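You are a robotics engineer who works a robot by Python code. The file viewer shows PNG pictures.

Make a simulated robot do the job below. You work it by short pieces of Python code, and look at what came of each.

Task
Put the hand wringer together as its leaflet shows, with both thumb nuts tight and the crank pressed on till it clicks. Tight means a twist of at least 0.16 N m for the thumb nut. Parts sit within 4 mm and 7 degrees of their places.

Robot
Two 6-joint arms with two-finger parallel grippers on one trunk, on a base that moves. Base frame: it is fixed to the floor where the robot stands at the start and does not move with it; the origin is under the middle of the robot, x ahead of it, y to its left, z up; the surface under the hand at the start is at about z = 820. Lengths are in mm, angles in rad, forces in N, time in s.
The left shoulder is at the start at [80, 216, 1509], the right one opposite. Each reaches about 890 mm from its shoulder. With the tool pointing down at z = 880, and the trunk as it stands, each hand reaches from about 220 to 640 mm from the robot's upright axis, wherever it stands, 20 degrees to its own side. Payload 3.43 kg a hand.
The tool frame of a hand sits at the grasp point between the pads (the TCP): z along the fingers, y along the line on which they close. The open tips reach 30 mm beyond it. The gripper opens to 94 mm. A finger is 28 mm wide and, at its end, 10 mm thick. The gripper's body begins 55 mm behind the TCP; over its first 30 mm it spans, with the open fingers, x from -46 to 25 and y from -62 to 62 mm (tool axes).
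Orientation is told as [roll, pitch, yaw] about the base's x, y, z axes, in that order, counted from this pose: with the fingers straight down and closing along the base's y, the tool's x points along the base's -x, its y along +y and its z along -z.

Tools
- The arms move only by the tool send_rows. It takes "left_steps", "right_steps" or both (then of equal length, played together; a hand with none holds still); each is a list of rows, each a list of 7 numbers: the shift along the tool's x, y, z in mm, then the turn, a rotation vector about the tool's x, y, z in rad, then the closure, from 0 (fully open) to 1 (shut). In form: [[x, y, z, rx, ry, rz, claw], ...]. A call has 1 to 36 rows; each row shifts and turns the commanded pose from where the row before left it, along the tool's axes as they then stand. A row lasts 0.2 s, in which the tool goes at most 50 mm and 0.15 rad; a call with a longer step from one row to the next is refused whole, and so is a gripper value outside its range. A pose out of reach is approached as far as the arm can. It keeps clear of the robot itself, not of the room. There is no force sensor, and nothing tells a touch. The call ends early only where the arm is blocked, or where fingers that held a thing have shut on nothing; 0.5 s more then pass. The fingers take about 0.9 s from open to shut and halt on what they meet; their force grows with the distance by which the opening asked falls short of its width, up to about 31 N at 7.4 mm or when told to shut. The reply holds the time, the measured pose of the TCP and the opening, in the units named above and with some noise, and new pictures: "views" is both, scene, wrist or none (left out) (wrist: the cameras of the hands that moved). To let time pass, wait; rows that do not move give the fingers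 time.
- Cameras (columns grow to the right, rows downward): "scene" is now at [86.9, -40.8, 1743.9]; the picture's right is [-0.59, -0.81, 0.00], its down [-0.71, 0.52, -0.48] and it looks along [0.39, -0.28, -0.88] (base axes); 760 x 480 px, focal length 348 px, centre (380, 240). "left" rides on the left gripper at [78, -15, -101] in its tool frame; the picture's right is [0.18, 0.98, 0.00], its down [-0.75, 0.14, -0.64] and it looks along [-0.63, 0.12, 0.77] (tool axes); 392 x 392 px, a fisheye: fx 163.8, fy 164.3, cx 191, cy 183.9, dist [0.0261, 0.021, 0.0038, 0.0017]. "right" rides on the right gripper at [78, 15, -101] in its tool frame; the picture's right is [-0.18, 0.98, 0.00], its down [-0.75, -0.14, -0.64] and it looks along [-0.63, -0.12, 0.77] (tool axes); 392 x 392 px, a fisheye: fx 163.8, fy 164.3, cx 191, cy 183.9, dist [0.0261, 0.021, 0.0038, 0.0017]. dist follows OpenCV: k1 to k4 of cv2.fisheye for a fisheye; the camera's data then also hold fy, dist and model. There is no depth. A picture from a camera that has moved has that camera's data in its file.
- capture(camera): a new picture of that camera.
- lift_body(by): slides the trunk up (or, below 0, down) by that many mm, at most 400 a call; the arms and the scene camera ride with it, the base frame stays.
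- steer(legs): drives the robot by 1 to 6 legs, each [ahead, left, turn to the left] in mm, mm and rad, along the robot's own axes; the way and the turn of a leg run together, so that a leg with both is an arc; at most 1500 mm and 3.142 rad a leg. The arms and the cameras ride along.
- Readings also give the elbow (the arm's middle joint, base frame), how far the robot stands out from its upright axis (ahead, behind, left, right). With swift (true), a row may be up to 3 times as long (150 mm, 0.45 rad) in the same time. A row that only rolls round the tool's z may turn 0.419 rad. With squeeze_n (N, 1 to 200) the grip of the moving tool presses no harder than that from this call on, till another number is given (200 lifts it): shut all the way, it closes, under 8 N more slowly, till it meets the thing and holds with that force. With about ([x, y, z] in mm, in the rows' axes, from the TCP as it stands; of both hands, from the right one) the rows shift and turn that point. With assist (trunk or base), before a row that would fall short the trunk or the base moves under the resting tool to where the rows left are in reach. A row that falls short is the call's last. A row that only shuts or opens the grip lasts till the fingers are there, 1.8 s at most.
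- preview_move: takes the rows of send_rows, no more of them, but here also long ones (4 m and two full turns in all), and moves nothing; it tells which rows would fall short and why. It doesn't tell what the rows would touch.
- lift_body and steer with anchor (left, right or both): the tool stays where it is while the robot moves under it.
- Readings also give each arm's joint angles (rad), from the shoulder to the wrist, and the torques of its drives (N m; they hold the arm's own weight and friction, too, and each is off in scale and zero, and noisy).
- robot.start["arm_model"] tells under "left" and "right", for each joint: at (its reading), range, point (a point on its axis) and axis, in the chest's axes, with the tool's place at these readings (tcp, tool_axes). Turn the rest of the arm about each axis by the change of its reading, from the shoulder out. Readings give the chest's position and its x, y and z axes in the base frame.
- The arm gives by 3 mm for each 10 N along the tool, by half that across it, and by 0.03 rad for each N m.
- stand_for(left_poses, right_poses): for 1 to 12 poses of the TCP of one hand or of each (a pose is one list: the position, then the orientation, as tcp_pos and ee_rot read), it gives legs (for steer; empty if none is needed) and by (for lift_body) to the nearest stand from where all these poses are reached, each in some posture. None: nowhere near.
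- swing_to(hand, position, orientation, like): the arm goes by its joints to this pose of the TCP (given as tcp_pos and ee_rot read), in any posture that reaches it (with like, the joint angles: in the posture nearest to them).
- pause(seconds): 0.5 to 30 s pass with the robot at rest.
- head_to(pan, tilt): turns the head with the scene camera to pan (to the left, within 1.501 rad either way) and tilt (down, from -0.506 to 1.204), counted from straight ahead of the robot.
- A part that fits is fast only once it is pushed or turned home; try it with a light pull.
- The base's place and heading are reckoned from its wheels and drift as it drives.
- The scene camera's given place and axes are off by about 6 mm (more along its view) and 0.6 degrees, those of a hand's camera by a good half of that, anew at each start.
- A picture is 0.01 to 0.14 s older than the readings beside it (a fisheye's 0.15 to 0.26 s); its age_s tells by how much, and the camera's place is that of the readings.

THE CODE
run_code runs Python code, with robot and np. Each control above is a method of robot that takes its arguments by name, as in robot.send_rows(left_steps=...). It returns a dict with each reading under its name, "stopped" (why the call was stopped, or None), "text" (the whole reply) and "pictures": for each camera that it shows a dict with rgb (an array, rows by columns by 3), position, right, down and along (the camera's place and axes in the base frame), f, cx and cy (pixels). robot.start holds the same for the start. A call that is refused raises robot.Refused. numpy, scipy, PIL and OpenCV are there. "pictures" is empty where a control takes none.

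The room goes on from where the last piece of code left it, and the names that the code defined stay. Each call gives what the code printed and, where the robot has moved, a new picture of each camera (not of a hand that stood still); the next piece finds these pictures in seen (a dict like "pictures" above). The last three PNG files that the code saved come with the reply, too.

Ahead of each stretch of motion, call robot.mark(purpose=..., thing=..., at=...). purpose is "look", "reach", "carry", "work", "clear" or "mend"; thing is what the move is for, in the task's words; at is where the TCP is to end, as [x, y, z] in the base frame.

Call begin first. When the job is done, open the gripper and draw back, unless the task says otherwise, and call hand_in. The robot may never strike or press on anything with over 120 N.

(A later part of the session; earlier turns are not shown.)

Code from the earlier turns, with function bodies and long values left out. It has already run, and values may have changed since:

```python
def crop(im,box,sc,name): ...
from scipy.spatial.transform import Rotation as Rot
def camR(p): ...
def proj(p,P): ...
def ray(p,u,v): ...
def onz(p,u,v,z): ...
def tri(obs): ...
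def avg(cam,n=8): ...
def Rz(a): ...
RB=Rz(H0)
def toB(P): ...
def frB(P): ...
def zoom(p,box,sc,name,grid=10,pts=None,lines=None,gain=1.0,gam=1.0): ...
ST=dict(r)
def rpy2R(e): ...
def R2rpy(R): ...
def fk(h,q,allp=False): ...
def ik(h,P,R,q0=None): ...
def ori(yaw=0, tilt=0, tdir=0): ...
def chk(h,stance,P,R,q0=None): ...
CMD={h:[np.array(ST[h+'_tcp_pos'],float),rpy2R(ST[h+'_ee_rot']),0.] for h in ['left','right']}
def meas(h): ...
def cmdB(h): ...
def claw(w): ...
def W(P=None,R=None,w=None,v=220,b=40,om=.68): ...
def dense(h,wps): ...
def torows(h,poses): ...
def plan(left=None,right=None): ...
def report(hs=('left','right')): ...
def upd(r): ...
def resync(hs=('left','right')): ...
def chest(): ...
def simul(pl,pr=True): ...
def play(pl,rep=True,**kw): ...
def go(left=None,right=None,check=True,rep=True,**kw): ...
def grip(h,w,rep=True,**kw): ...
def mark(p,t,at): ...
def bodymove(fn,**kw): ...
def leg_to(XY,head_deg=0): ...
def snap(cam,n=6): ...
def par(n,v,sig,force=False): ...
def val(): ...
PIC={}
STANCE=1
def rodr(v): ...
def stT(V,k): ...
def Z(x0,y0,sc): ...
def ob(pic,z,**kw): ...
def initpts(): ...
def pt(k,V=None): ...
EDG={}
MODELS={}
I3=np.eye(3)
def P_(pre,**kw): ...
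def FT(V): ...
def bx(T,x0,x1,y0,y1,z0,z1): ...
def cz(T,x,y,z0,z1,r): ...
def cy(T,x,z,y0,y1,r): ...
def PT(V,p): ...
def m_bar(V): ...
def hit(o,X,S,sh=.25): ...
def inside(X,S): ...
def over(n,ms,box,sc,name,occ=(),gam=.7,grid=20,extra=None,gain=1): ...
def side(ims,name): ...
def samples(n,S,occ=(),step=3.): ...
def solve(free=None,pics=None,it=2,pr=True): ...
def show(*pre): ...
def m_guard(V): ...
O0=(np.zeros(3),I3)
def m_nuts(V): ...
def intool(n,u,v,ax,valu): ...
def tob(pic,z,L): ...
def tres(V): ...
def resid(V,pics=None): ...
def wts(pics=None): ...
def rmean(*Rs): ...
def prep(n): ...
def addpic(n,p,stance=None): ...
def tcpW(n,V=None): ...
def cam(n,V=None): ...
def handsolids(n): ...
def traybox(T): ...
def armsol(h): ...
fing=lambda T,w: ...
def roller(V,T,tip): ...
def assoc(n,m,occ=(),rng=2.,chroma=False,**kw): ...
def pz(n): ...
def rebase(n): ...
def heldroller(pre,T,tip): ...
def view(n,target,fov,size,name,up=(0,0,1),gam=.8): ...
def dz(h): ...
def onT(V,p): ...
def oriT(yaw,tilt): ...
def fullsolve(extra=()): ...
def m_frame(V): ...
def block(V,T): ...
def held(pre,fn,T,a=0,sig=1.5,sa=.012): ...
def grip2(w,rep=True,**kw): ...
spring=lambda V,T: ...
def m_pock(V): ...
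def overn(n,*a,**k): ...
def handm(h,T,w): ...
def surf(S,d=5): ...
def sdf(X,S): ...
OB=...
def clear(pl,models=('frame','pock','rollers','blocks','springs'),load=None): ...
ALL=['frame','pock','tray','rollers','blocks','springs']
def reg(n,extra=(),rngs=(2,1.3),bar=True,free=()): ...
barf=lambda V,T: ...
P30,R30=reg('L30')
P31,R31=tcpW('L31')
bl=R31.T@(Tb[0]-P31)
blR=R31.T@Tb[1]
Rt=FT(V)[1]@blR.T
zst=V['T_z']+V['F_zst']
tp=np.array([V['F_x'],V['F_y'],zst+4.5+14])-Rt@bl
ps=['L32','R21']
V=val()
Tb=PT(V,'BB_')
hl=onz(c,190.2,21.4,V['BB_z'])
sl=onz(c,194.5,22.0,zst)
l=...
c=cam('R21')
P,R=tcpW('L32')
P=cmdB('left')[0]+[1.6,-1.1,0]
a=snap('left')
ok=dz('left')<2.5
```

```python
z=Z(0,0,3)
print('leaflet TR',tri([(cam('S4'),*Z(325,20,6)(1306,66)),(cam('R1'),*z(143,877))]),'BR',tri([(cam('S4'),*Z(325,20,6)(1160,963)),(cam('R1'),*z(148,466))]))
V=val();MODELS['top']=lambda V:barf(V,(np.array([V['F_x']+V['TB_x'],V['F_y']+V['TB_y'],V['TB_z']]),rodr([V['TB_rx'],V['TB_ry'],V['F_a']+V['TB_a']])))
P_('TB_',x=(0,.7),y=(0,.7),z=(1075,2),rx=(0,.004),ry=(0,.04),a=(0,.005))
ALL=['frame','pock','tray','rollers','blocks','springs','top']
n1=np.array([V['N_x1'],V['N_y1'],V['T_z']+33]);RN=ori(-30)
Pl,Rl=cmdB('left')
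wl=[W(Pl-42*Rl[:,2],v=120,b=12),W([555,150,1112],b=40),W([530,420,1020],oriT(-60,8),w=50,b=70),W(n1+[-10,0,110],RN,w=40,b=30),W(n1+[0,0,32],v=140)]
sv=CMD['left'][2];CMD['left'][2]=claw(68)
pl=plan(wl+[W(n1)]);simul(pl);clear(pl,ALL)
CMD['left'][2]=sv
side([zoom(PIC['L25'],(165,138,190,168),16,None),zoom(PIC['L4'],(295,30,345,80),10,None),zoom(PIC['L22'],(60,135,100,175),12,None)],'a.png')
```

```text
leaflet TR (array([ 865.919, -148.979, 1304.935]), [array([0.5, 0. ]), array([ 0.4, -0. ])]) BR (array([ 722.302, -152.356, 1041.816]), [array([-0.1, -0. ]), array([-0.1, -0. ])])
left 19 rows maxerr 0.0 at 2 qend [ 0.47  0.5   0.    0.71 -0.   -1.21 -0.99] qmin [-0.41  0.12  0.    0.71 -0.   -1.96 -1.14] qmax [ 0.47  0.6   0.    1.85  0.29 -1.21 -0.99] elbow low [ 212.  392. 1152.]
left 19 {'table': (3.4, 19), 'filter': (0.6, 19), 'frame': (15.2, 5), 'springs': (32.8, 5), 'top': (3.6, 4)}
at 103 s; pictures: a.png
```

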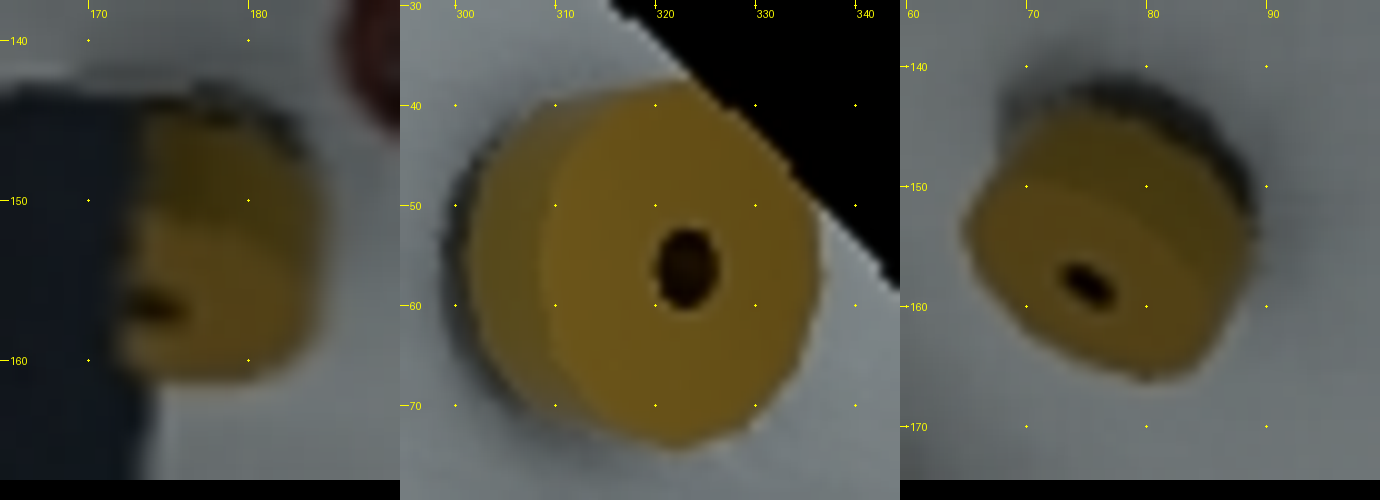

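```python
OB['filter'][1]=bx(O0,573,648,488,557,820,865);OB['filter'].append(bx(O0,596,624,462,584,820,852))
go(left=[W(Pl+[0,0,-1.5],v=10)])
mark('clear','top bar',Pl-50*Rl[:,2])
grip('left',68,rep=False)
RN=ori(-40)
mark('reach','thumb nut',n1)
go(left=[W(Pl-50*Rl[:,2],v=120,b=12),W([555,150,1115],b=40),W([530,420,1020],oriT(-60,8),w=50,b=70),W(n1+[-10,0,110],RN,w=40,b=30),W(n1+[0,0,30],v=140)])
addpic('L34',snap('left'));addpic('R23',snap('right'));addpic('S13',snap('scene'))
P_('N_',hub=(2.5,1.5),hr=(3,.5),h=(13.5,1),r=(14.3,.5))
nutf=lambda V,T:[cz(T,0,0,V['N_hub'],V['N_h'],V['N_r']),cz(T,0,0,V['N_h']-.01,V['N_h']+.01,V['N_hr'])]
for i in'12': MODELS['nut'+i]=(lambda i:lambda V:nutf(V,(np.array([V['N_x'+i],V['N_y'+i],V['T_z']]),I3)))(i)
for k in list(EDG):
    if k[1]=='nuts': del EDG[k]
NP={'nut1':['L2','L3','L4','L34'],'nut2':['L21','L22','L25','L19','L2']}
for rng in(3,2,1.3):
    for m,ns in NP.items():
        for n in ns: assoc(n,m,[],rng,step=1.5,th=3,chroma=True)
    solve(free=['N_','pL34_'],pr=False)
    for n in['R23','S13']: assoc(n,'top',['frame'],rng,step=2)
    reg('R23',rngs=(rng,),bar=False,free=['TB_'])
show('N_','TB_');pz('L34')
side([over('L34',['nut1'],(165,110,220,165),10,None),over('L22',['nut2'],(60,135,100,175),12,None),over('R23',['frame','top'],(270,100,380,200),6,None,occ=['rollers'])],'a.png')
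```

```text
left B [ 636.2  101.1 1085.8] rpy [  0.6 -17.5 -90.2] err [-0.2 -0.4  2.8] [-0.24 -0.15  0.08] open 57.2 
   q [-0.412, 0.599, 0.0, 1.257, 0.281, -1.714, -1.1] tau [-2.38, 20.03, 1.5, 8.05, 0.26, -0.33, 0.25]
left B [567.1 601.9 883.9] rpy [ -0.4  -0.1 -39.6] err [-1.8 -3.  -1. ] [-0.34  0.21  0.44] open 41.4 
   q [0.469, 0.433, 0.0, 0.923, 0.003, -1.361, -1.159] tau [-2.49, 17.59, 1.56, 7.88, 0.22, -0.3, 0.23]
R23 tcp [ 619.01 -190.04 1090.06] [  0.06 -21.99   0.33]
R23 tcp [ 619.05 -189.95 1089.87] [  0.05 -21.99   0.35]
R23 tcp [ 619.05 -189.92 1089.85] [  0.04 -21.99   0.35]
N_ x1=568.91(0.3) y1=604.97(0.1) x2=834.68(0.4) y2=498.00(0.3) r=13.83(0.08) h=13.87(0.3) hub=2.08(0.4) hr=2.92(0.2)
TB_ x=0.00(0.6) y=0.21(0.5) z=1074.82(0.5) rx=0.0002(0.003) ry=-0.0227(0.008) a=0.0006(0.004)
L34 tcp [567.17 601.09 885.34] [ -0.37  -0.02 -39.57]
at 109 s; pictures: scene, left, a.png
```

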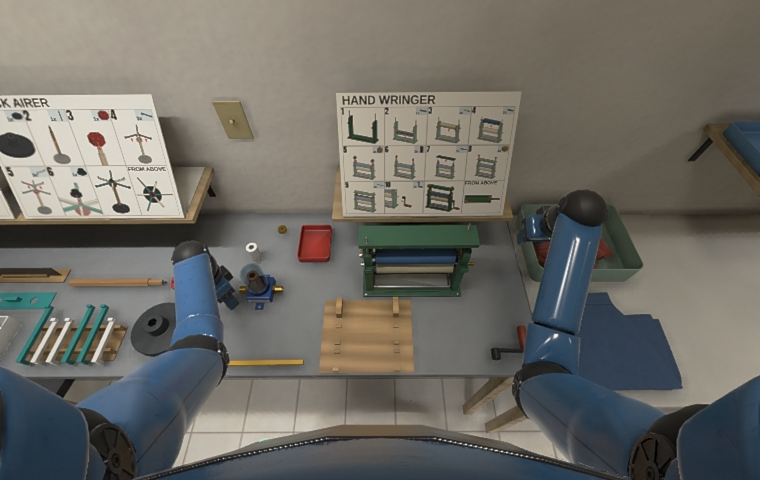

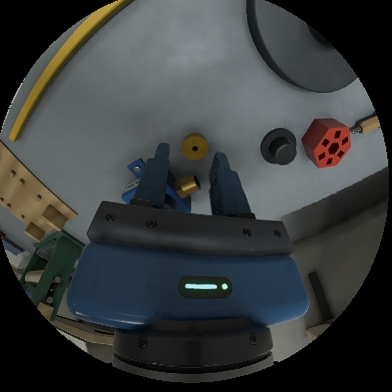

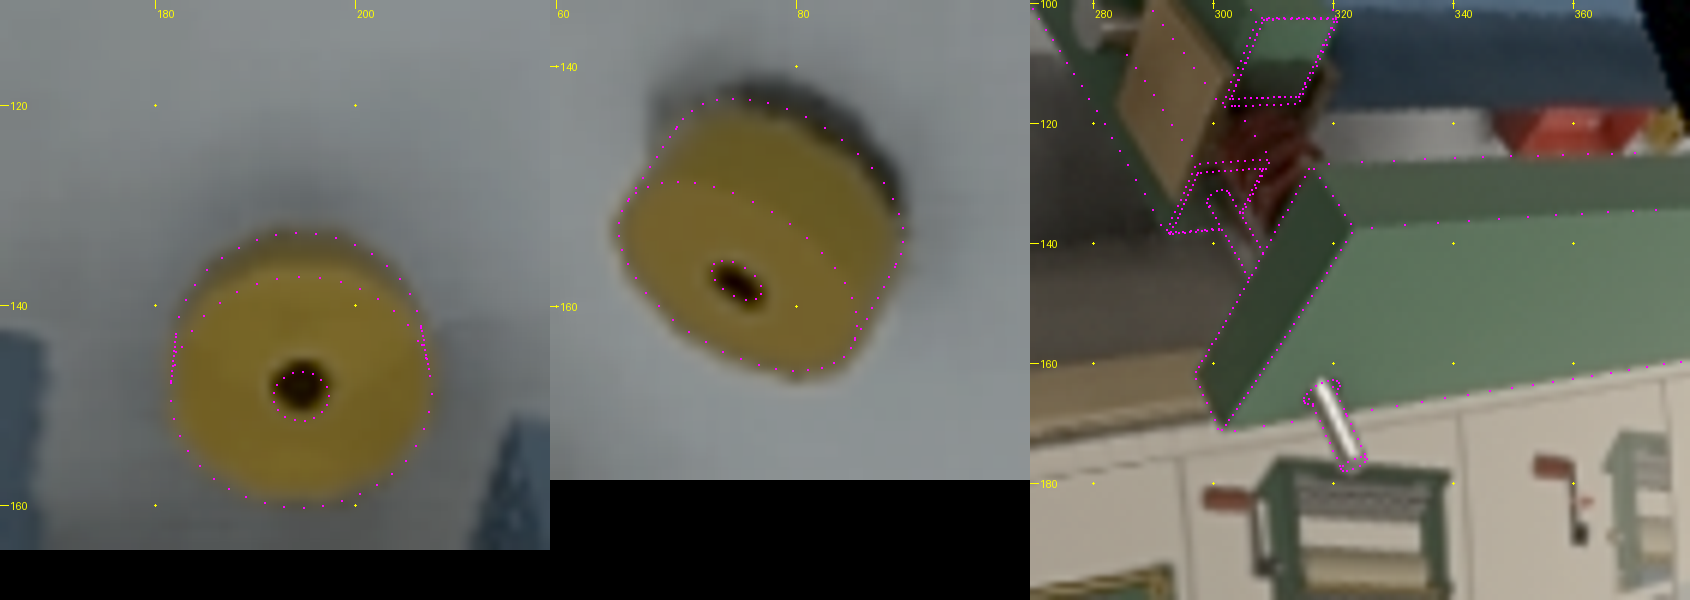

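```python
def blob(n,u,v,r=5):
    im=PIC[n]['rgb'].astype(float)[...,:2].mean(-1)
    for _ in range(4):
        yy,xx=np.mgrid[int(v)-r-1:int(v)+r+2,int(u)-r-1:int(u)+r+2];m=np.hypot(xx-u,yy-v)<=r;a=im[yy,xx];bg=np.percentile(a[m],75);w=np.clip(bg*.85-a,0,None)*m
        u,v=(w*xx).sum()/w.sum(),(w*yy).sum()/w.sum()
    return u,v
V=val()
for i in'12':
    X=np.array([V['N_x'+i],V['N_y'+i],835.]);o=[(cam(n),*blob(n,*proj(cam(n),X))) for n in NP['nut'+i] if n not in('L25','L19')];print(tri(o))
o=blob('L34',194.5,148)
for zz in(833,834,835,836): print(onz(cam('L34'),*o,zz))
print(PIC['L34']['T'][0])
```

```text
(array([568.685, 605.002, 835.325]), [array([-0. , -0.2]), array([-0.1, -0.2]), array([-0.5, -0.1]), array([-0.1,  0.7])])
(array([834.692, 498.163, 836.213]), [array([0. , 0.2]), array([-0.2, -0.1]), array([-0.1, -0. ])])
[569.042 604.932 833.   ]
[568.573 605.159 834.   ]
[568.105 605.385 835.   ]
[567.636 605.611 836.   ]
[566.399 602.092 884.44 ]
at 109 s; pictures: none, as the robot has not moved
```

```python
rebase('L34');n1=np.array([568.3,605.3,854.8])
go(left=[W(n1+[0,0,16],RN,v=70,b=4),W(n1,v=60)])
grip('left',0,squeeze_n=15)
addpic('L35',snap('left'));pz('L35')
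o=blob('L35',*proj(cam('L35'),[568.3,605.3,835]));print(o,[intool('L35',*o,2,zz) for zz in(19,20,21)])
over('L35',['nut1'],(160,130,225,185),10,'a.png');
```

```text
left B [567.3 607.4 855.8] rpy [  0.3  -0.1 -40.1] err [-1.   2.1  1. ] [ 0.15 -0.27 -0.08] open 41.4 
   q [0.475, 0.492, 0.0, 0.721, 0.0, -1.208, -1.173] tau [-2.16, 17.9, 1.43, 7.61, 0.16, -0.4, 0.14]
left B [567.3 605.6 854.3] rpy [  0.3  -0.1 -40.1] err [-1.   0.3 -0.5] [ 0.15 -0.27 -0.08] open 28.0 
   q [0.473, 0.492, 0.0, 0.721, 0.0, -1.206, -1.171] tau [-2.9, 18.36, 1.29, 7.1, 0.34, -0.19, 0.15]
L35 tcp [566.6  604.86 854.06] [  0.25  -0.05 -40.14]
(np.float64(189.68261855784175), np.float64(167.73971341920364)) [array([-2.736, -0.278, 19.   ]), array([-3.408, -0.15 , 20.   ]), array([-4.079, -0.023, 21.   ])]
at 111 s; pictures: scene, left, a.png
```

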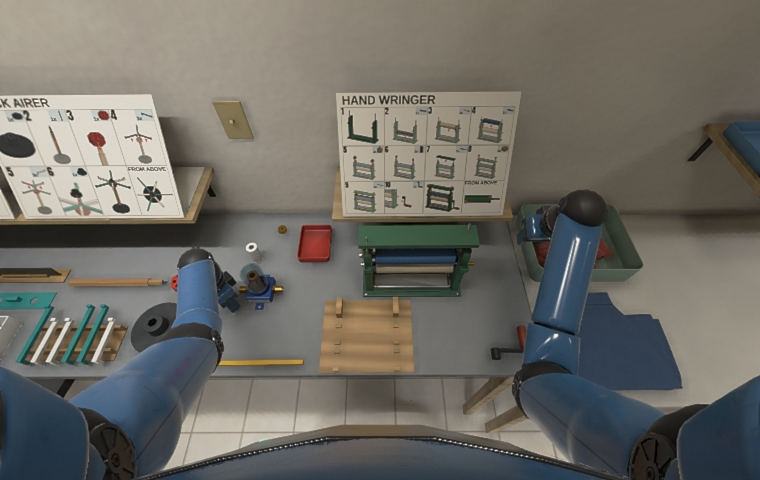

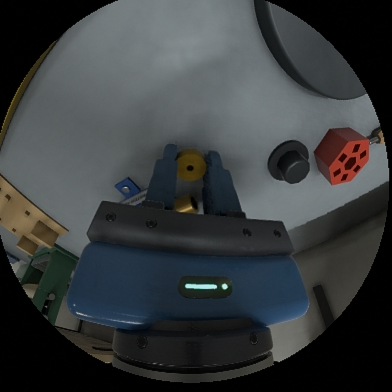

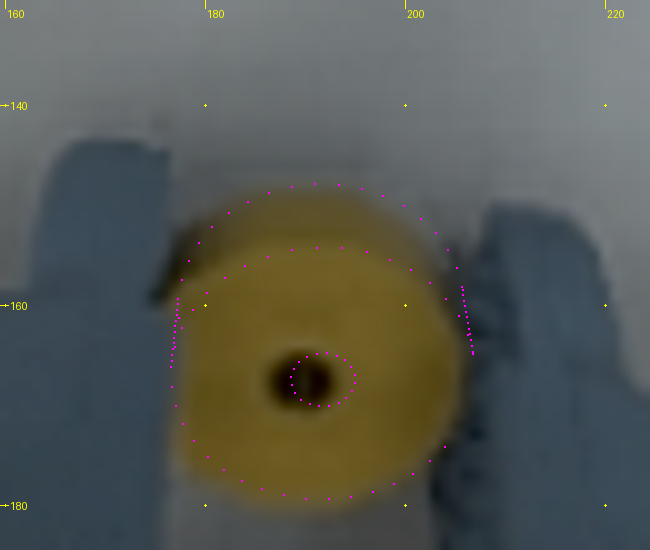

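```python
def measW(h):
    P,R=meas(h);Rs,ts=stT(val(),STANCE);return Rs@P+ts,Rs@R
def report(hs=('left','right')):
    for h in hs:
        P,R=measW(h);Pc,Rc=cmdB(h)
        print(h,'W',np.round(P,1),'rpy',np.round(np.degrees(R2rpy(R)),1),'err',np.round(P-Pc,1),np.round(np.degrees(Rot.from_matrix(R@Rc.T).as_rotvec()),2),'open',ST[h+'_opening'],'\n   q',ST[h+'_joint angles'],'tau',ST[h+'_joint torques'])
def dz(h): return (measW(h)[0]-cmdB(h)[0])[2]
def resync(hs=('left','right')):
    for h in hs: P,R=measW(h);CMD[h][0]=frB(P);CMD[h][1]=RB@R
def chest():
    Rs,ts=stT(val(),STANCE);return Rs@toB(ST['chest position'])+ts,Rs@RB.T@np.array(ST['chest axes']).T
OB['shelf'][1]=('box',np.array([796,62,1173.]),Rot.from_euler('y',np.arctan2(143.6,263)).as_matrix(),np.array([3,218,152.]))
P=cmdB('left')[0]
wl=[W(P+[-5,5,110],ori(-25),v=180,b=40),W([615,420,1045],ori(55),b=60),W([665,210,1134],ori(140))]
pl=plan(wl);simul(pl);clear(pl,ALL)
mark('carry','thumb nut',[616.6,204,1124])
go(left=wl)
bodymove(robot.steer,legs=[[-46.,0.,0.]],anchor='right');STANCE=2
addpic('L36',snap('left'));addpic('R24',snap('right'));addpic('S14',snap('scene'));PIC['S14']['occ']=PIC['R24']['occ']=armsol('left')
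def regs(ps,free=(),rngs=(3,2,1.3),extra=()):
    for rng in rngs:
        for n in ps:
            for m in['frame','pock','blocks','top']: assoc(n,m,[o for o in ALL+list(extra) if o!=m],rng,th=3,step=2 if m!='top' else 3)
        solve(free=[f'p{n}_' for n in ps]+list(free),pics=ps,pr=False)
PIC['L36']['occ']=[cz(tcpW('L36'),-2.7,0,18,33,15)]
regs(['L36','R24','S14'],['st2']);show('st2');pz('L36')
side([over('L36',['frame','top','blocks'],(90,60,300,220),5,None,occ=['rollers']),over('R24',['frame','top'],(270,100,392,230),6,None,occ=['rollers'])],'a.png')
```

```text
left 25 rows maxerr 0.0 at 19 qend [-0.31  0.67  0.    1.3  -0.   -1.98  2.76] qmin [-0.31  0.35  0.    0.84 -0.   -1.98 -1.13] qmax [ 0.48  0.67  0.    1.5  -0.   -1.3   2.76] elbow low [ 282.  430. 1179.]
left 25 {'table': (12.2, 1), 'filter': (7.3, 6), 'frame': (19.9, 24), 'springs': (31.4, 23), 'top': (12.7, 23)}
left W [ 662.8  210.6 1133. ] rpy [ -0.2   0.1 139.6] err [-2.2  0.6 -1. ] [ 0.1  -0.24 -0.4 ] open 28.0 
   q [-0.312, 0.663, 0.0, 1.321, -0.003, -1.981, 2.752] tau [-2.44, 22.24, 1.58, 7.97, 0.19, -0.2, 0.12]
chest [   4.   167.5 1507.3] head -0.2
st2 _x=0.90(0.4) _y=-0.21(0.4) _a=-0.0011(0.002)
L36 tcp [ 617.64  211.59 1133.19] [ -0.06   0.01 139.72]
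at 118 s; pictures: scene, left, a.png
```

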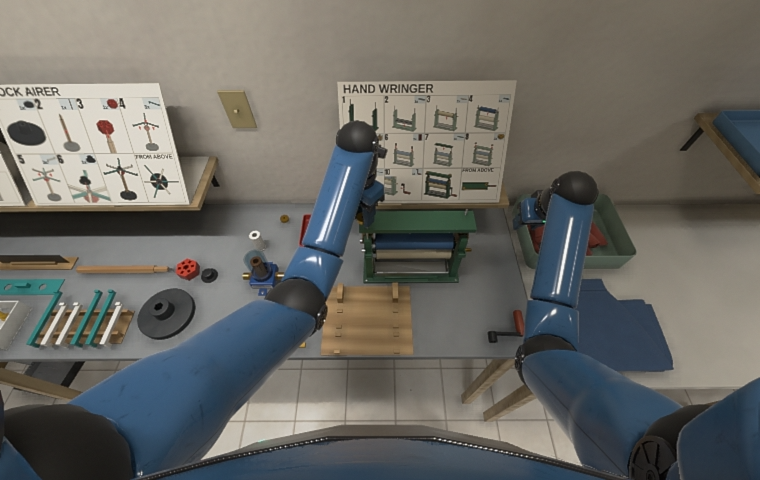

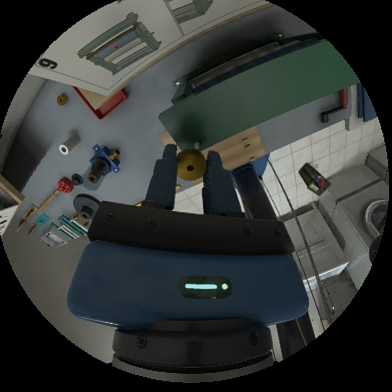

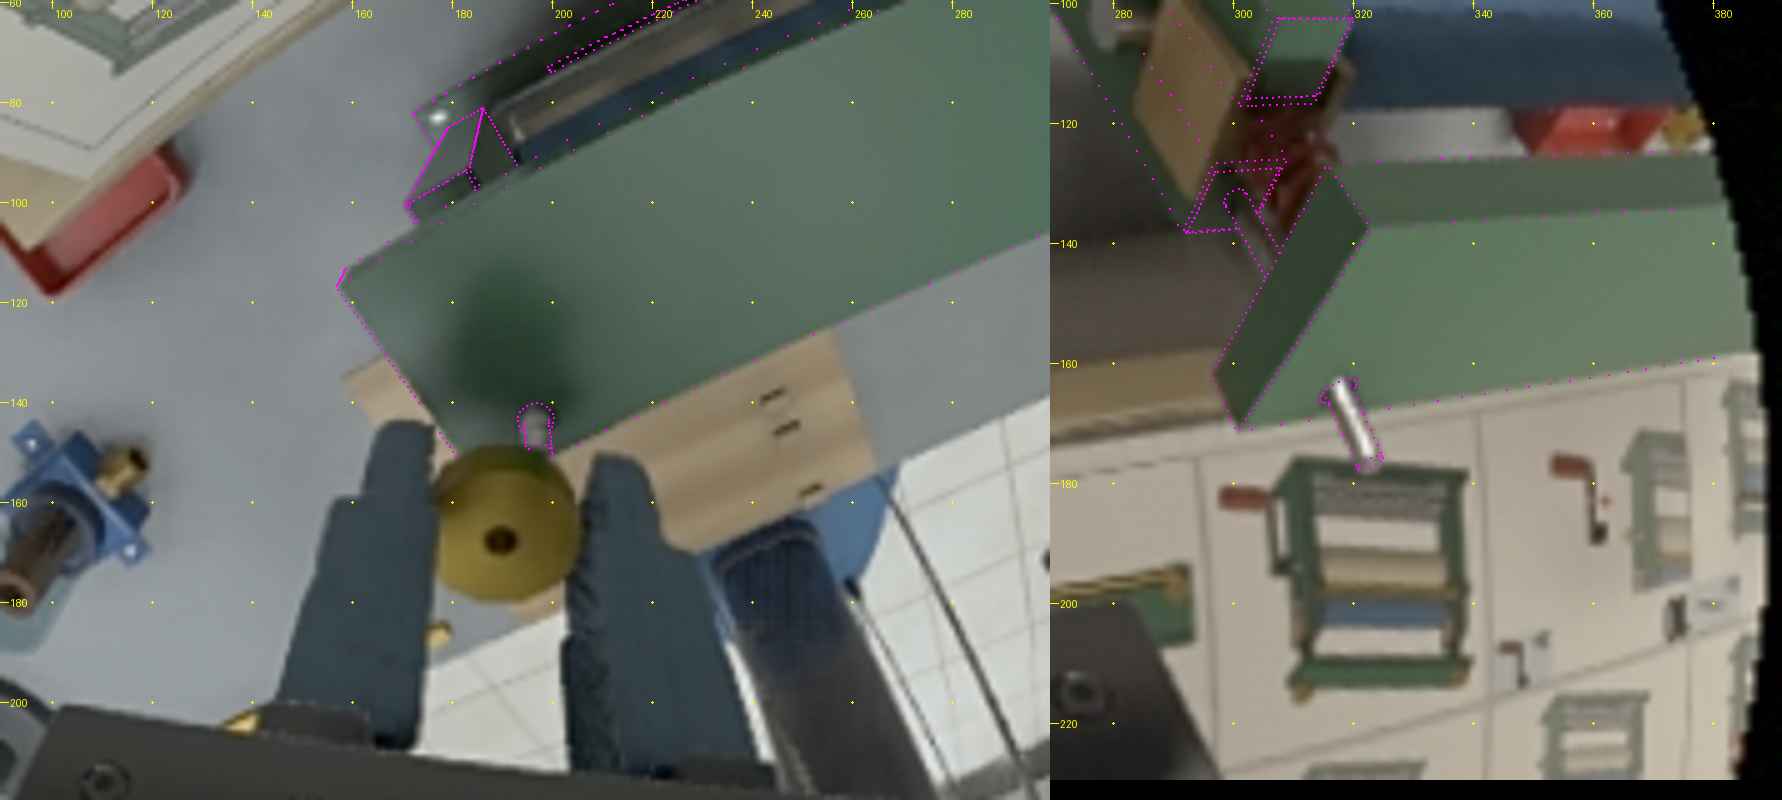

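```python
V=val();rebase('L36');NO=np.array([-2.7,-.2,0])
SL=FT(V)[0]+FT(V)[1]@[-V['F_sx'],V['F_py'],0];SR=FT(V)[0]+FT(V)[1]@[V['F_sx'],-V['F_py'],0]
def nutpose(S,yaw,zz,off=None):
    R=ori(yaw);P=np.array([S[0],S[1],zz])-R@(NO if off is None else off);return P,R
go(left=[W(*nutpose(SL,140,1128.5),v=30)])
addpic('L37',snap('left'));PIC['L37']['occ']=[cz(tcpW('L37'),-2.7,0,18,33,15)];regs(['L37']);P,R=pz('L37');print('nut',P+R@(NO+[0,0,32]),SL)
rebase('L37')
go(left=[W(*nutpose(SL,140,1126.5),v=15,b=.5),W(*nutpose(SL,140,1120.5),v=15)])
addpic('L38',snap('left'));PIC['L38']['occ']=[cz(tcpW('L38'),-2.7,0,18,33,15)];regs(['L38']);P,R=pz('L38');print('nut',P+R@(NO+[0,0,32]),SL)
print(blob('L38',189.7,167.7))
side([over(n,['frame','top'],(160,120,225,190),9,None) for n in['L37','L38']],'a.png')
```

```text
left W [ 618.7  203.2 1128.3] rpy [ -0.2   0.1 139.6] err [ 0.2  1.  -0.2] [ 0.14 -0.19 -0.4 ] open 28.0 
   q [-0.326, 0.667, 0.0, 1.297, -0.003, -1.962, 2.765] tau [-2.02, 22.18, 1.65, 7.86, 0.07, -0.17, 0.25]
L37 tcp [ 617.43  204.08 1129.36] [ -0.18  -0.09 139.57]
nut [ 615.529  206.093 1097.369] [616.533 204.073 821.864]
left W [ 619.6  199.5 1126. ] rpy [ -0.3   0.3 140.2] err [ 1.2 -2.7  5.5] [ 0.04 -0.4   0.17] open 28.0 
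   q [-0.332, 0.672, 0.0, 1.278, -0.005, -1.944, 2.777] tau [-2.85, 16.87, 1.41, 4.88, 0.23, 0.08, 0.13]
L38 tcp [ 618.22  199.52 1126.02] [ -0.14  -0.02 140.18]
nut [ 616.319  201.471 1094.017] [616.533 204.073 821.864]
(np.float64(189.95621505376343), np.float64(167.64879569892474))
at 120 s; pictures: scene, left, a.png
```

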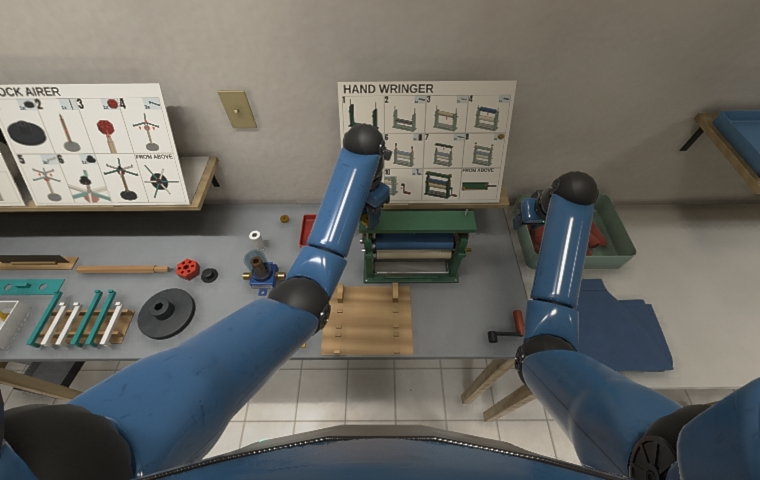

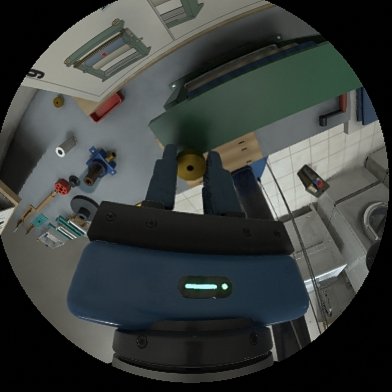

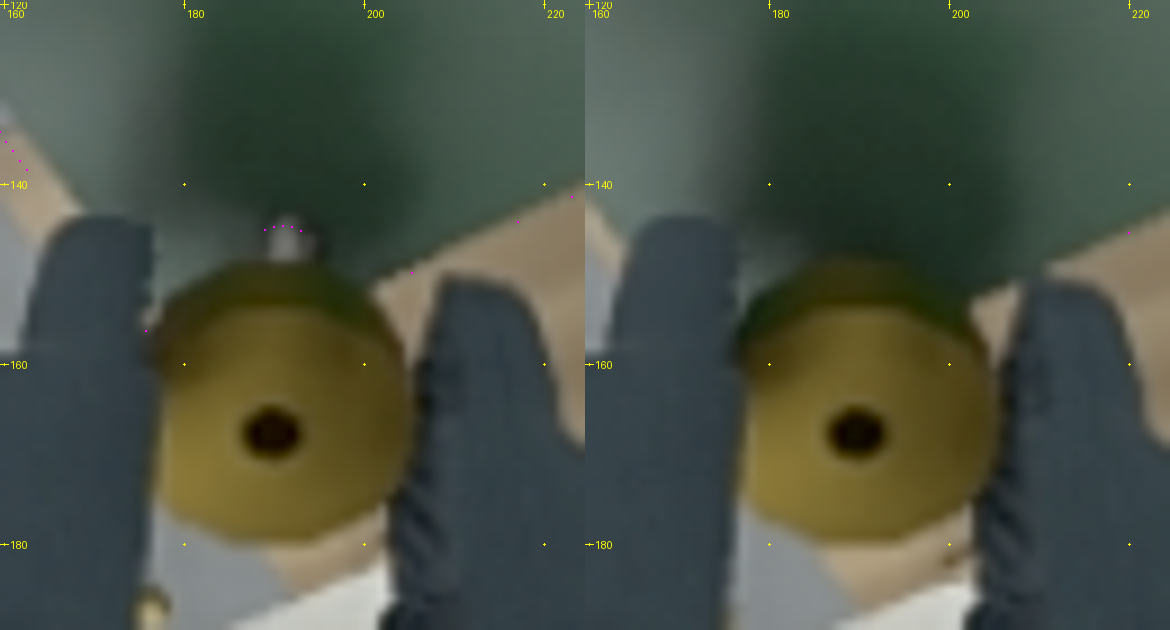

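```python
SLc=SL+[-.2,1.7,0]
go(left=[W(*nutpose(SL,140,1125.5),v=20,b=0),W(*nutpose(SLc,140,1125.5),v=8,b=0),W(*nutpose(SLc,140,1121.5),v=12)])
NI=[39]
def looknut(S,pr=True):
    n='L%d'%NI[0];NI[0]+=1;addpic(n,snap('left'));PIC[n]['occ']=[cz(tcpW(n),NO[0],0,18,33,15)];regs([n],rngs=(2.5,1.3));P,R=tcpW(n)
    print(n,'tcp',np.round(P,2),'yaw',np.round(np.degrees(R2rpy(R)),1),'nut-stud',np.round((P+R@(NO+[0,0,32])-S)[:2],2));return n
n=looknut(SL)
over(n,['frame','top'],(160,120,225,190),9,'a.png');
```

```text
left W [ 619.5  201.2 1125.3] rpy [ -0.3   0.3 140. ] err [ 1.2 -2.6  3.8] [-0.   -0.45  0.  ] open 28.0 
   q [-0.328, 0.67, 0.0, 1.279, -0.003, -1.944, 2.773] tau [-0.76, 17.03, 1.49, 5.02, 0.1, -0.14, 0.17]
L39 tcp [ 618.39  201.32 1125.36] yaw [  0.    0.1 140.2] nut-stud [-0.06 -0.91]
at 121 s; pictures: scene, a.png
```

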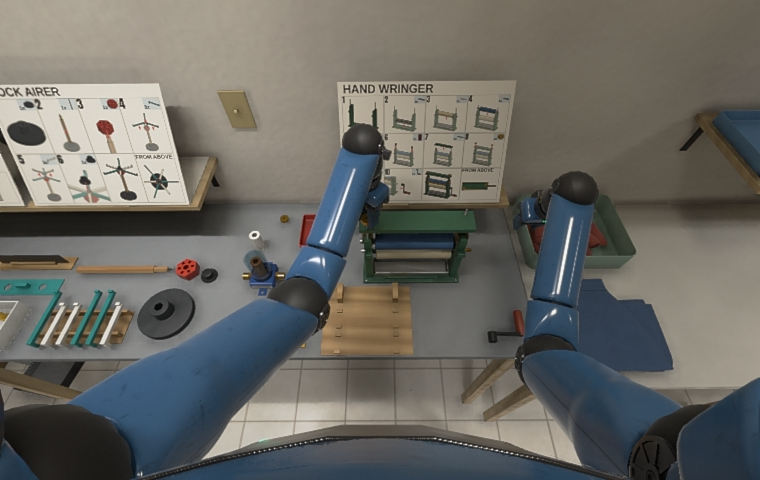

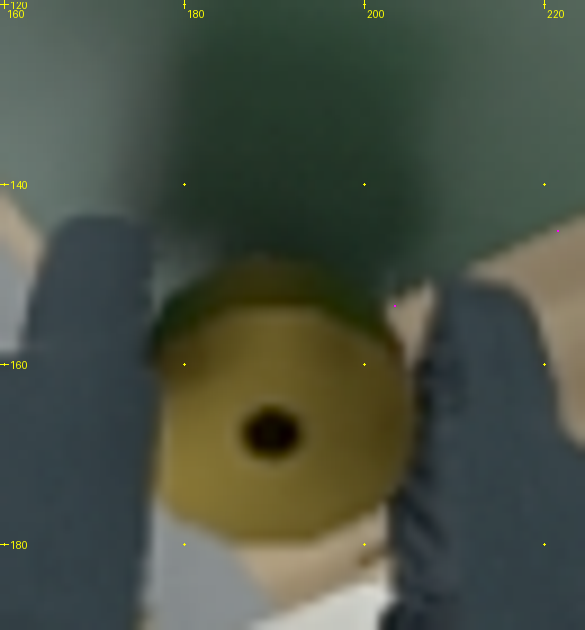

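```python
def turn(deg,off=None,w=None,step=.36,rep=True,**kw):
    P,R=cmdB('left');off=np.zeros(3) if off is None else np.array(off,float);c=CMD['left'][2] if w is None else claw(w)
    a=np.radians(deg);n=max(1,int(np.ceil(abs(a)/step)));wt=np.ones(n) if n<3 else np.r_[.5,np.ones(n-1),.5];wt=wt/wt.sum()
    if off.any(): kw['about']=[float(x) for x in off]
    r=robot.send_rows(left_steps=[[0,0,0,0,0,float(a*x),c] for x in wt],**kw);upd(r)
    R2_=R@rodr([0,0,a]);CMD['left']=[frB(P+R@off-R2_@off),RB@R2_,c]
    if r['stopped']: report(['left']);resync(['left']);raise RuntimeError('stopped')
    if rep: report(['left'])
print([l for l in ST['text'].split('\n') if 'allow' in l])
mark('work','thumb nut',cmdB('left')[0])
turn(320,NO,step=.3)
n=looknut(SL);print(blob(n,189.7,167.7))
over(n,['frame','top'],(160,120,225,190),9,'a.png');
```

```text
["left joints allow a turn about the tool's z of: [5.76, -0.175]"]
left W [ 620.3  204.8 1119.9] rpy [  -0.1   -0.1 -179.8] err [ 1.3 -0.8 -1.6] [0.06 0.11 0.16] open 28.0 
   q [-0.323, 0.67, 0.0, 1.265, 0.0, -1.939, -2.815] tau [-2.17, 23.45, 1.04, 7.86, 0.16, 0.43, 0.17]
L40 tcp [ 619.16  205.13 1120.55] yaw [  -0.2   -0.1 -179.7] nut-stud [-0.11  1.33]
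(np.float64(189.53022778797367), np.float64(167.416999532189))
at 125 s; pictures: scene, left, a.png
```

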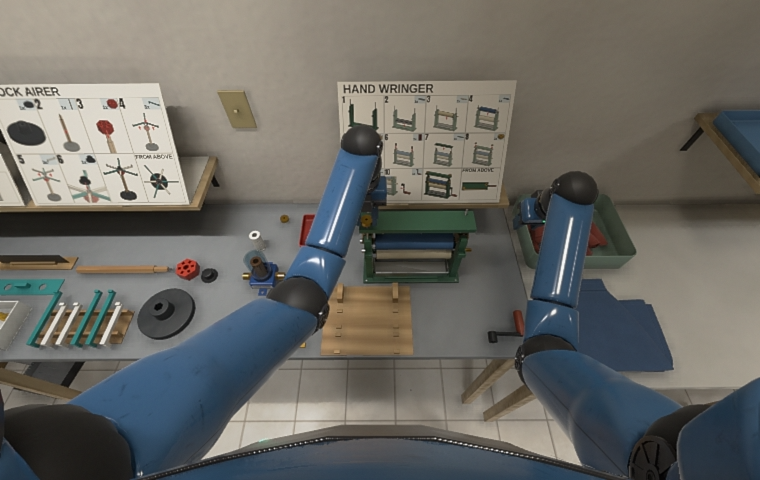

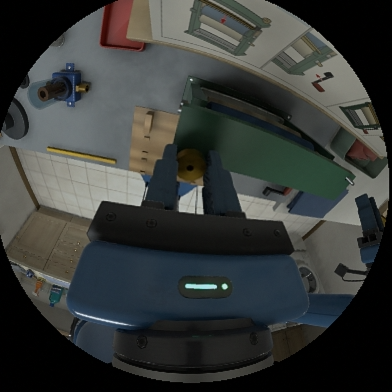

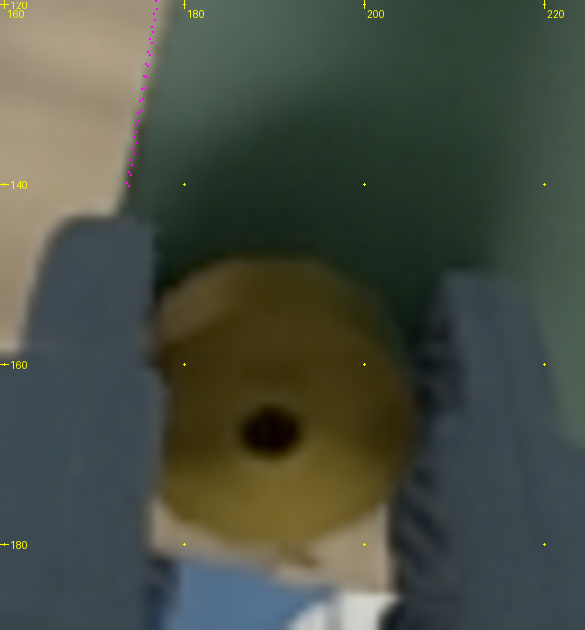

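```python
P=cmdB('left')[0]
go(left=[W(P+[0,-.5,-6.5],v=20)])
n=looknut(SL)
```

```text
left W [ 619.   204.  1113.6] rpy [   0.1   -0.1 -179.7] err [ 0.  -1.1 -1.4] [-0.06  0.11  0.28] open 28.3 
   q [-0.323, 0.661, 0.0, 1.262, 0.002, -1.923, -2.812] tau [-2.15, 22.99, 1.4, 8.78, -0.01, 0.44, 0.14]
L41 tcp [ 618.77  204.24 1114.7 ] yaw [   0.3   -0.2 -179.8] nut-stud [-0.58  0.16]
at 126 s; pictures: scene, left
```

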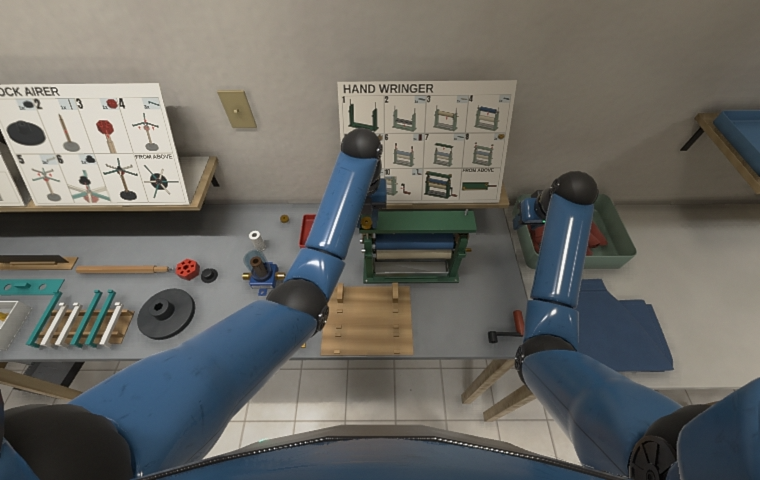

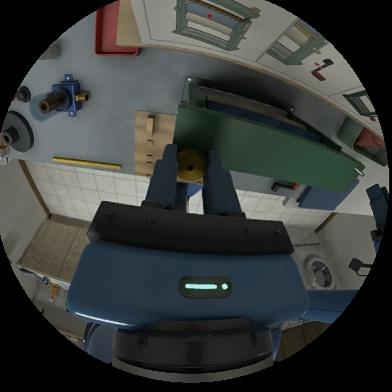

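```python
P=cmdB('left')[0]
go(left=[W(P+[.3,0,-7],v=20)])
n=looknut(SL);print(blob(n,189.7,167.7))
addpic('S15',snap('scene',10))
side([over(n,['frame','top'],(160,120,225,190),9,None),zoom(PIC['S15'],(350,200,390,240),16,None)],'a.png')
```

```text
left W [ 619.   203.9 1113.6] rpy [   0.1    0.1 -179.8] err [-0.4 -1.2  5.6] [-0.06 -0.11  0.22] open 28.3 
   q [-0.323, 0.667, 0.0, 1.248, 0.0, -1.915, -2.812] tau [-3.04, 17.39, 1.55, 4.84, 0.4, 0.68, 0.22]
L42 tcp [ 618.65  203.98 1113.22] yaw [   0.2   -0.1 -179.8] nut-stud [-0.65  0.  ]
(np.float64(189.52466755420892), np.float64(167.0720975072304))
at 126 s; pictures: scene, a.png
```

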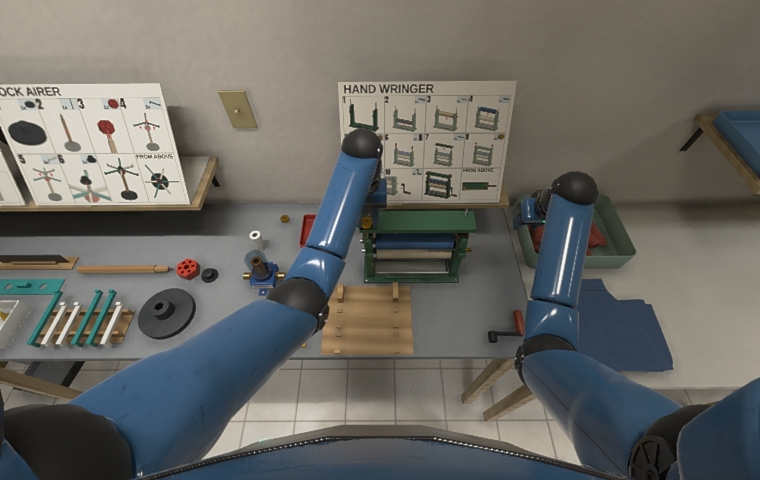

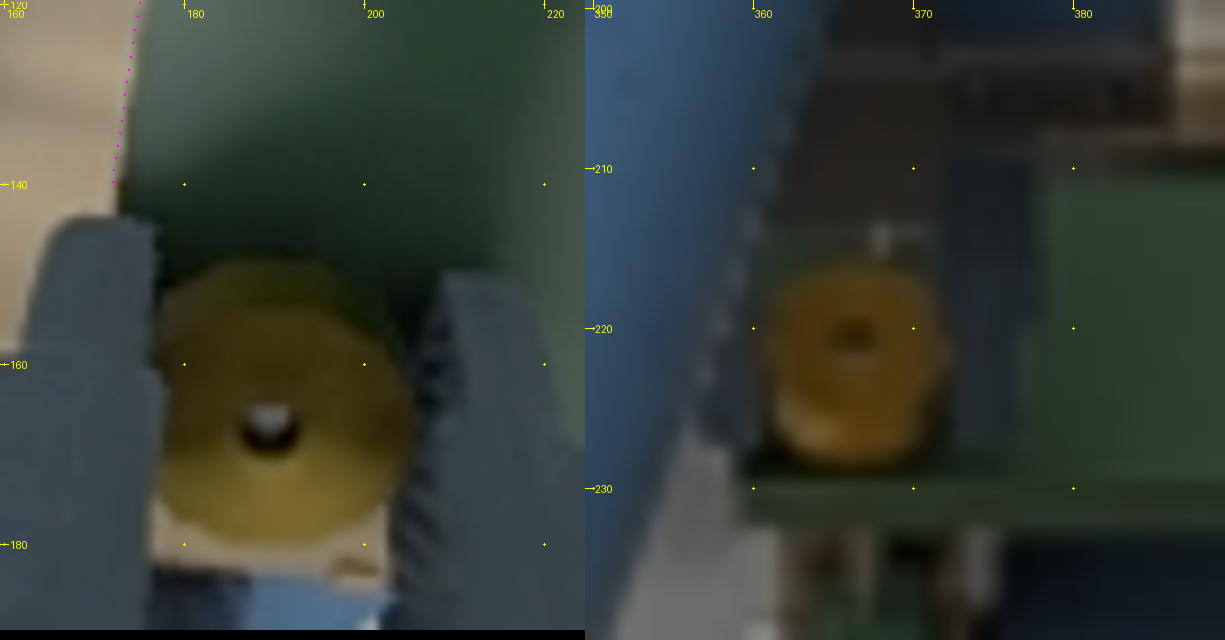

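```python
P,R=cmdB('left');C=P+R@NO;print(C)
C=np.array([C[0]+.2,C[1]-.4,1114.])
play({'left':[(np.r_[P[:2],1113.],R,claw(0))]},rep=False)
grip('left',37,rep=False)
go(left=[W(C,v=20)],rep=False)
turn(-320,step=.4)
grip('left',0,squeeze_n=15,rep=False)
NO=np.zeros(3)
go(left=[W(C+[0,0,-3.5],v=20)])
n=looknut(SL);print(blob(n,190,165));n0=n
turn(320,step=.3)
n=looknut(SL);print(blob(n,190,165))
side([over(k,['frame','top'],(160,120,225,190),9,None) for k in(n0,n)],'a.png')
```

```text
[ 616.633  205.273 1108.   ]
left W [ 619.5  202.4 1113.5] rpy [ -0.1   0.1 140.4] err [ 2.6 -2.5 -0.5] [ 0.01 -0.08  0.4 ] open 37.2 
   q [-0.326, 0.656, 0.0, 1.269, 0.0, -1.922, 2.78] tau [-1.84, 21.67, 1.0, 8.37, 0.21, -0.3, 0.1]
left W [ 619.8  202.7 1113.5] rpy [ -0.2   0.3 140.5] err [ 3.  -2.1  3. ] [-0.09 -0.37  0.52] open 28.5 
   q [-0.325, 0.656, 0.0, 1.267, 0.0, -1.916, 2.78] tau [-3.11, 17.36, 1.62, 5.84, 0.53, -0.73, 0.16]
L43 tcp [ 617.96  202.77 1113.1 ] yaw [  0.1   0.1 140.6] nut-stud [ 1.42 -1.4 ]
(np.float64(190.19655514997265), np.float64(168.435495573937))
left W [ 619.5  203.9 1111.8] rpy [   0.     0.1 -179.5] err [ 2.6 -1.   1.3] [ 0.   -0.06  0.45] open 28.2 
   q [-0.325, 0.656, 0.0, 1.264, -0.002, -1.918, -2.808] tau [-3.83, 19.68, 0.93, 6.84, 0.63, -0.48, 0.05]
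L44 tcp [ 618.69  204.15 1111.28] yaw [  -0.1    0.  -179.1] nut-stud [2.17 0.13]
(np.float64(189.51038177025762), np.float64(167.6973556670351))
at 138 s; pictures: scene, a.png
```

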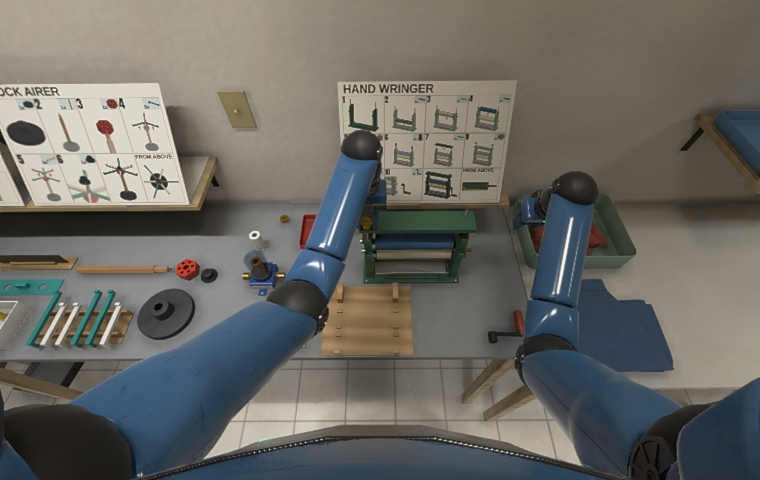

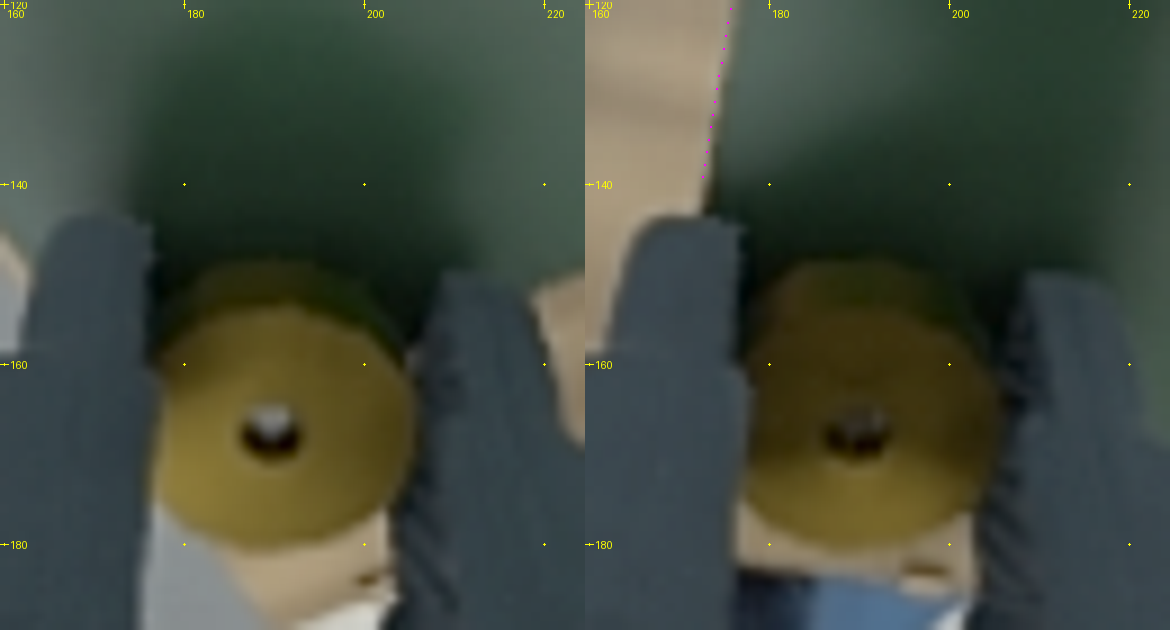

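```python
def stroke(S,dP,sq,deg=320,back=320):
    P,R=cmdB('left')
    grip('left',37,rep=False)
    if np.any(dP): play({'left':[(P+dP,R@rodr([0,0,-.14]),claw(37))]},rep=False);back-=np.degrees(.14)
    turn(-back,step=.4,rep=False)
    grip('left',0,squeeze_n=sq)
    a=looknut(S)
    turn(deg,step=.3)
    b=looknut(S)
    side([over(k,[],(160,130,225,190),9,None) for k in(a,b)],'a.png')
stroke(SL,[-1,.5,0],10)
```

```text
left W [ 618.6  204.8 1109.5] rpy [ -0.1   0.1 140.4] err [ 2.7 -0.6 -1. ] [ 0.01 -0.16  0.4 ] open 29.0 
   q [-0.325, 0.649, 0.0, 1.269, -0.002, -1.915, 2.779] tau [-2.33, 20.9, 1.28, 7.99, 0.49, -0.45, 0.14]
L45 tcp [ 617.26  203.71 1109.23] yaw [  0.1  -0.1 140.5] nut-stud [ 0.63 -0.39]
left W [ 619.6  204.8 1107.6] rpy [  0.1   0.2 179.9] err [ 3.8 -0.6 -2.9] [-0.11 -0.17 -0.07] open 28.9 
   q [-0.325, 0.651, 0.0, 1.265, 0.0, -1.913, -2.813] tau [-3.56, 22.83, 1.33, 8.19, 0.66, -0.24, 0.13]
L46 tcp [ 617.85  205.02 1107.77] yaw [  -0.1    0.  -179.9] nut-stud [1.33 0.99]
at 148 s; pictures: scene, left, a.png
```

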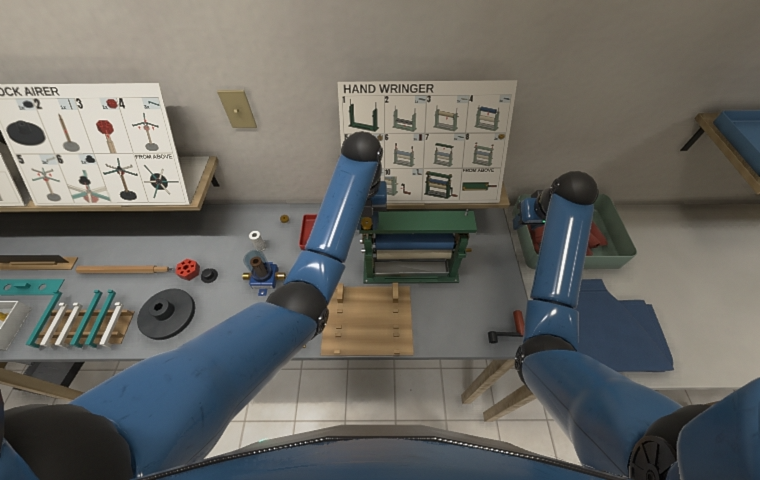

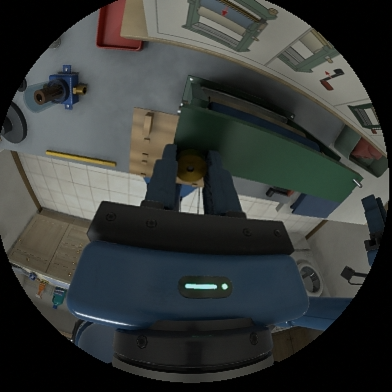

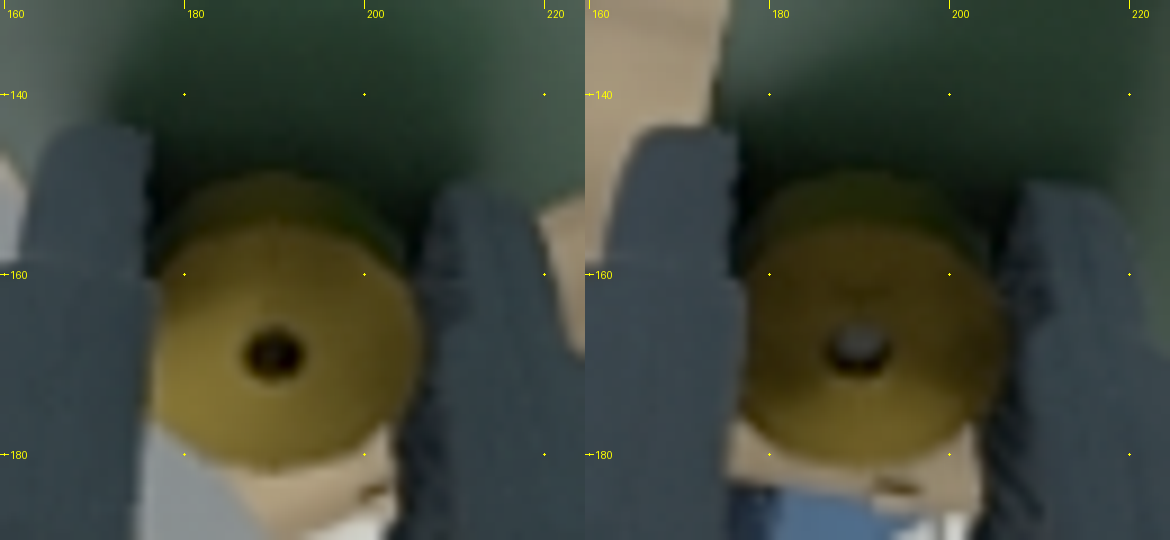

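```python
stroke(SL,[0,0,0],10)
```

```text
left W [ 619.2  202.5 1109.9] rpy [ -0.1   0.2 140.7] err [ 3.3 -2.9 -0.6] [-0.1  -0.21  0.69] open 28.8 
   q [-0.325, 0.649, 0.0, 1.269, 0.002, -1.913, 2.782] tau [-2.41, 22.32, 1.23, 7.61, 0.39, -0.62, 0.1]
L47 tcp [ 617.44  203.21 1109.23] yaw [  0.2   0.  140.7] nut-stud [ 0.83 -0.97]
left W [ 618.3  204.1 1109.8] rpy [   0.2    0.3 -180. ] err [ 2.5 -1.3 -0.7] [-0.17 -0.29  0.05] open 28.8 
   q [-0.325, 0.648, 0.0, 1.271, 0.0, -1.911, -2.812] tau [-3.58, 22.4, 1.37, 8.87, 0.64, -0.19, 0.15]
L48 tcp [ 617.13  205.09 1108.39] yaw [   0.     0.3 -179.8] nut-stud [0.78 1.  ]
at 159 s; pictures: scene, a.png
```

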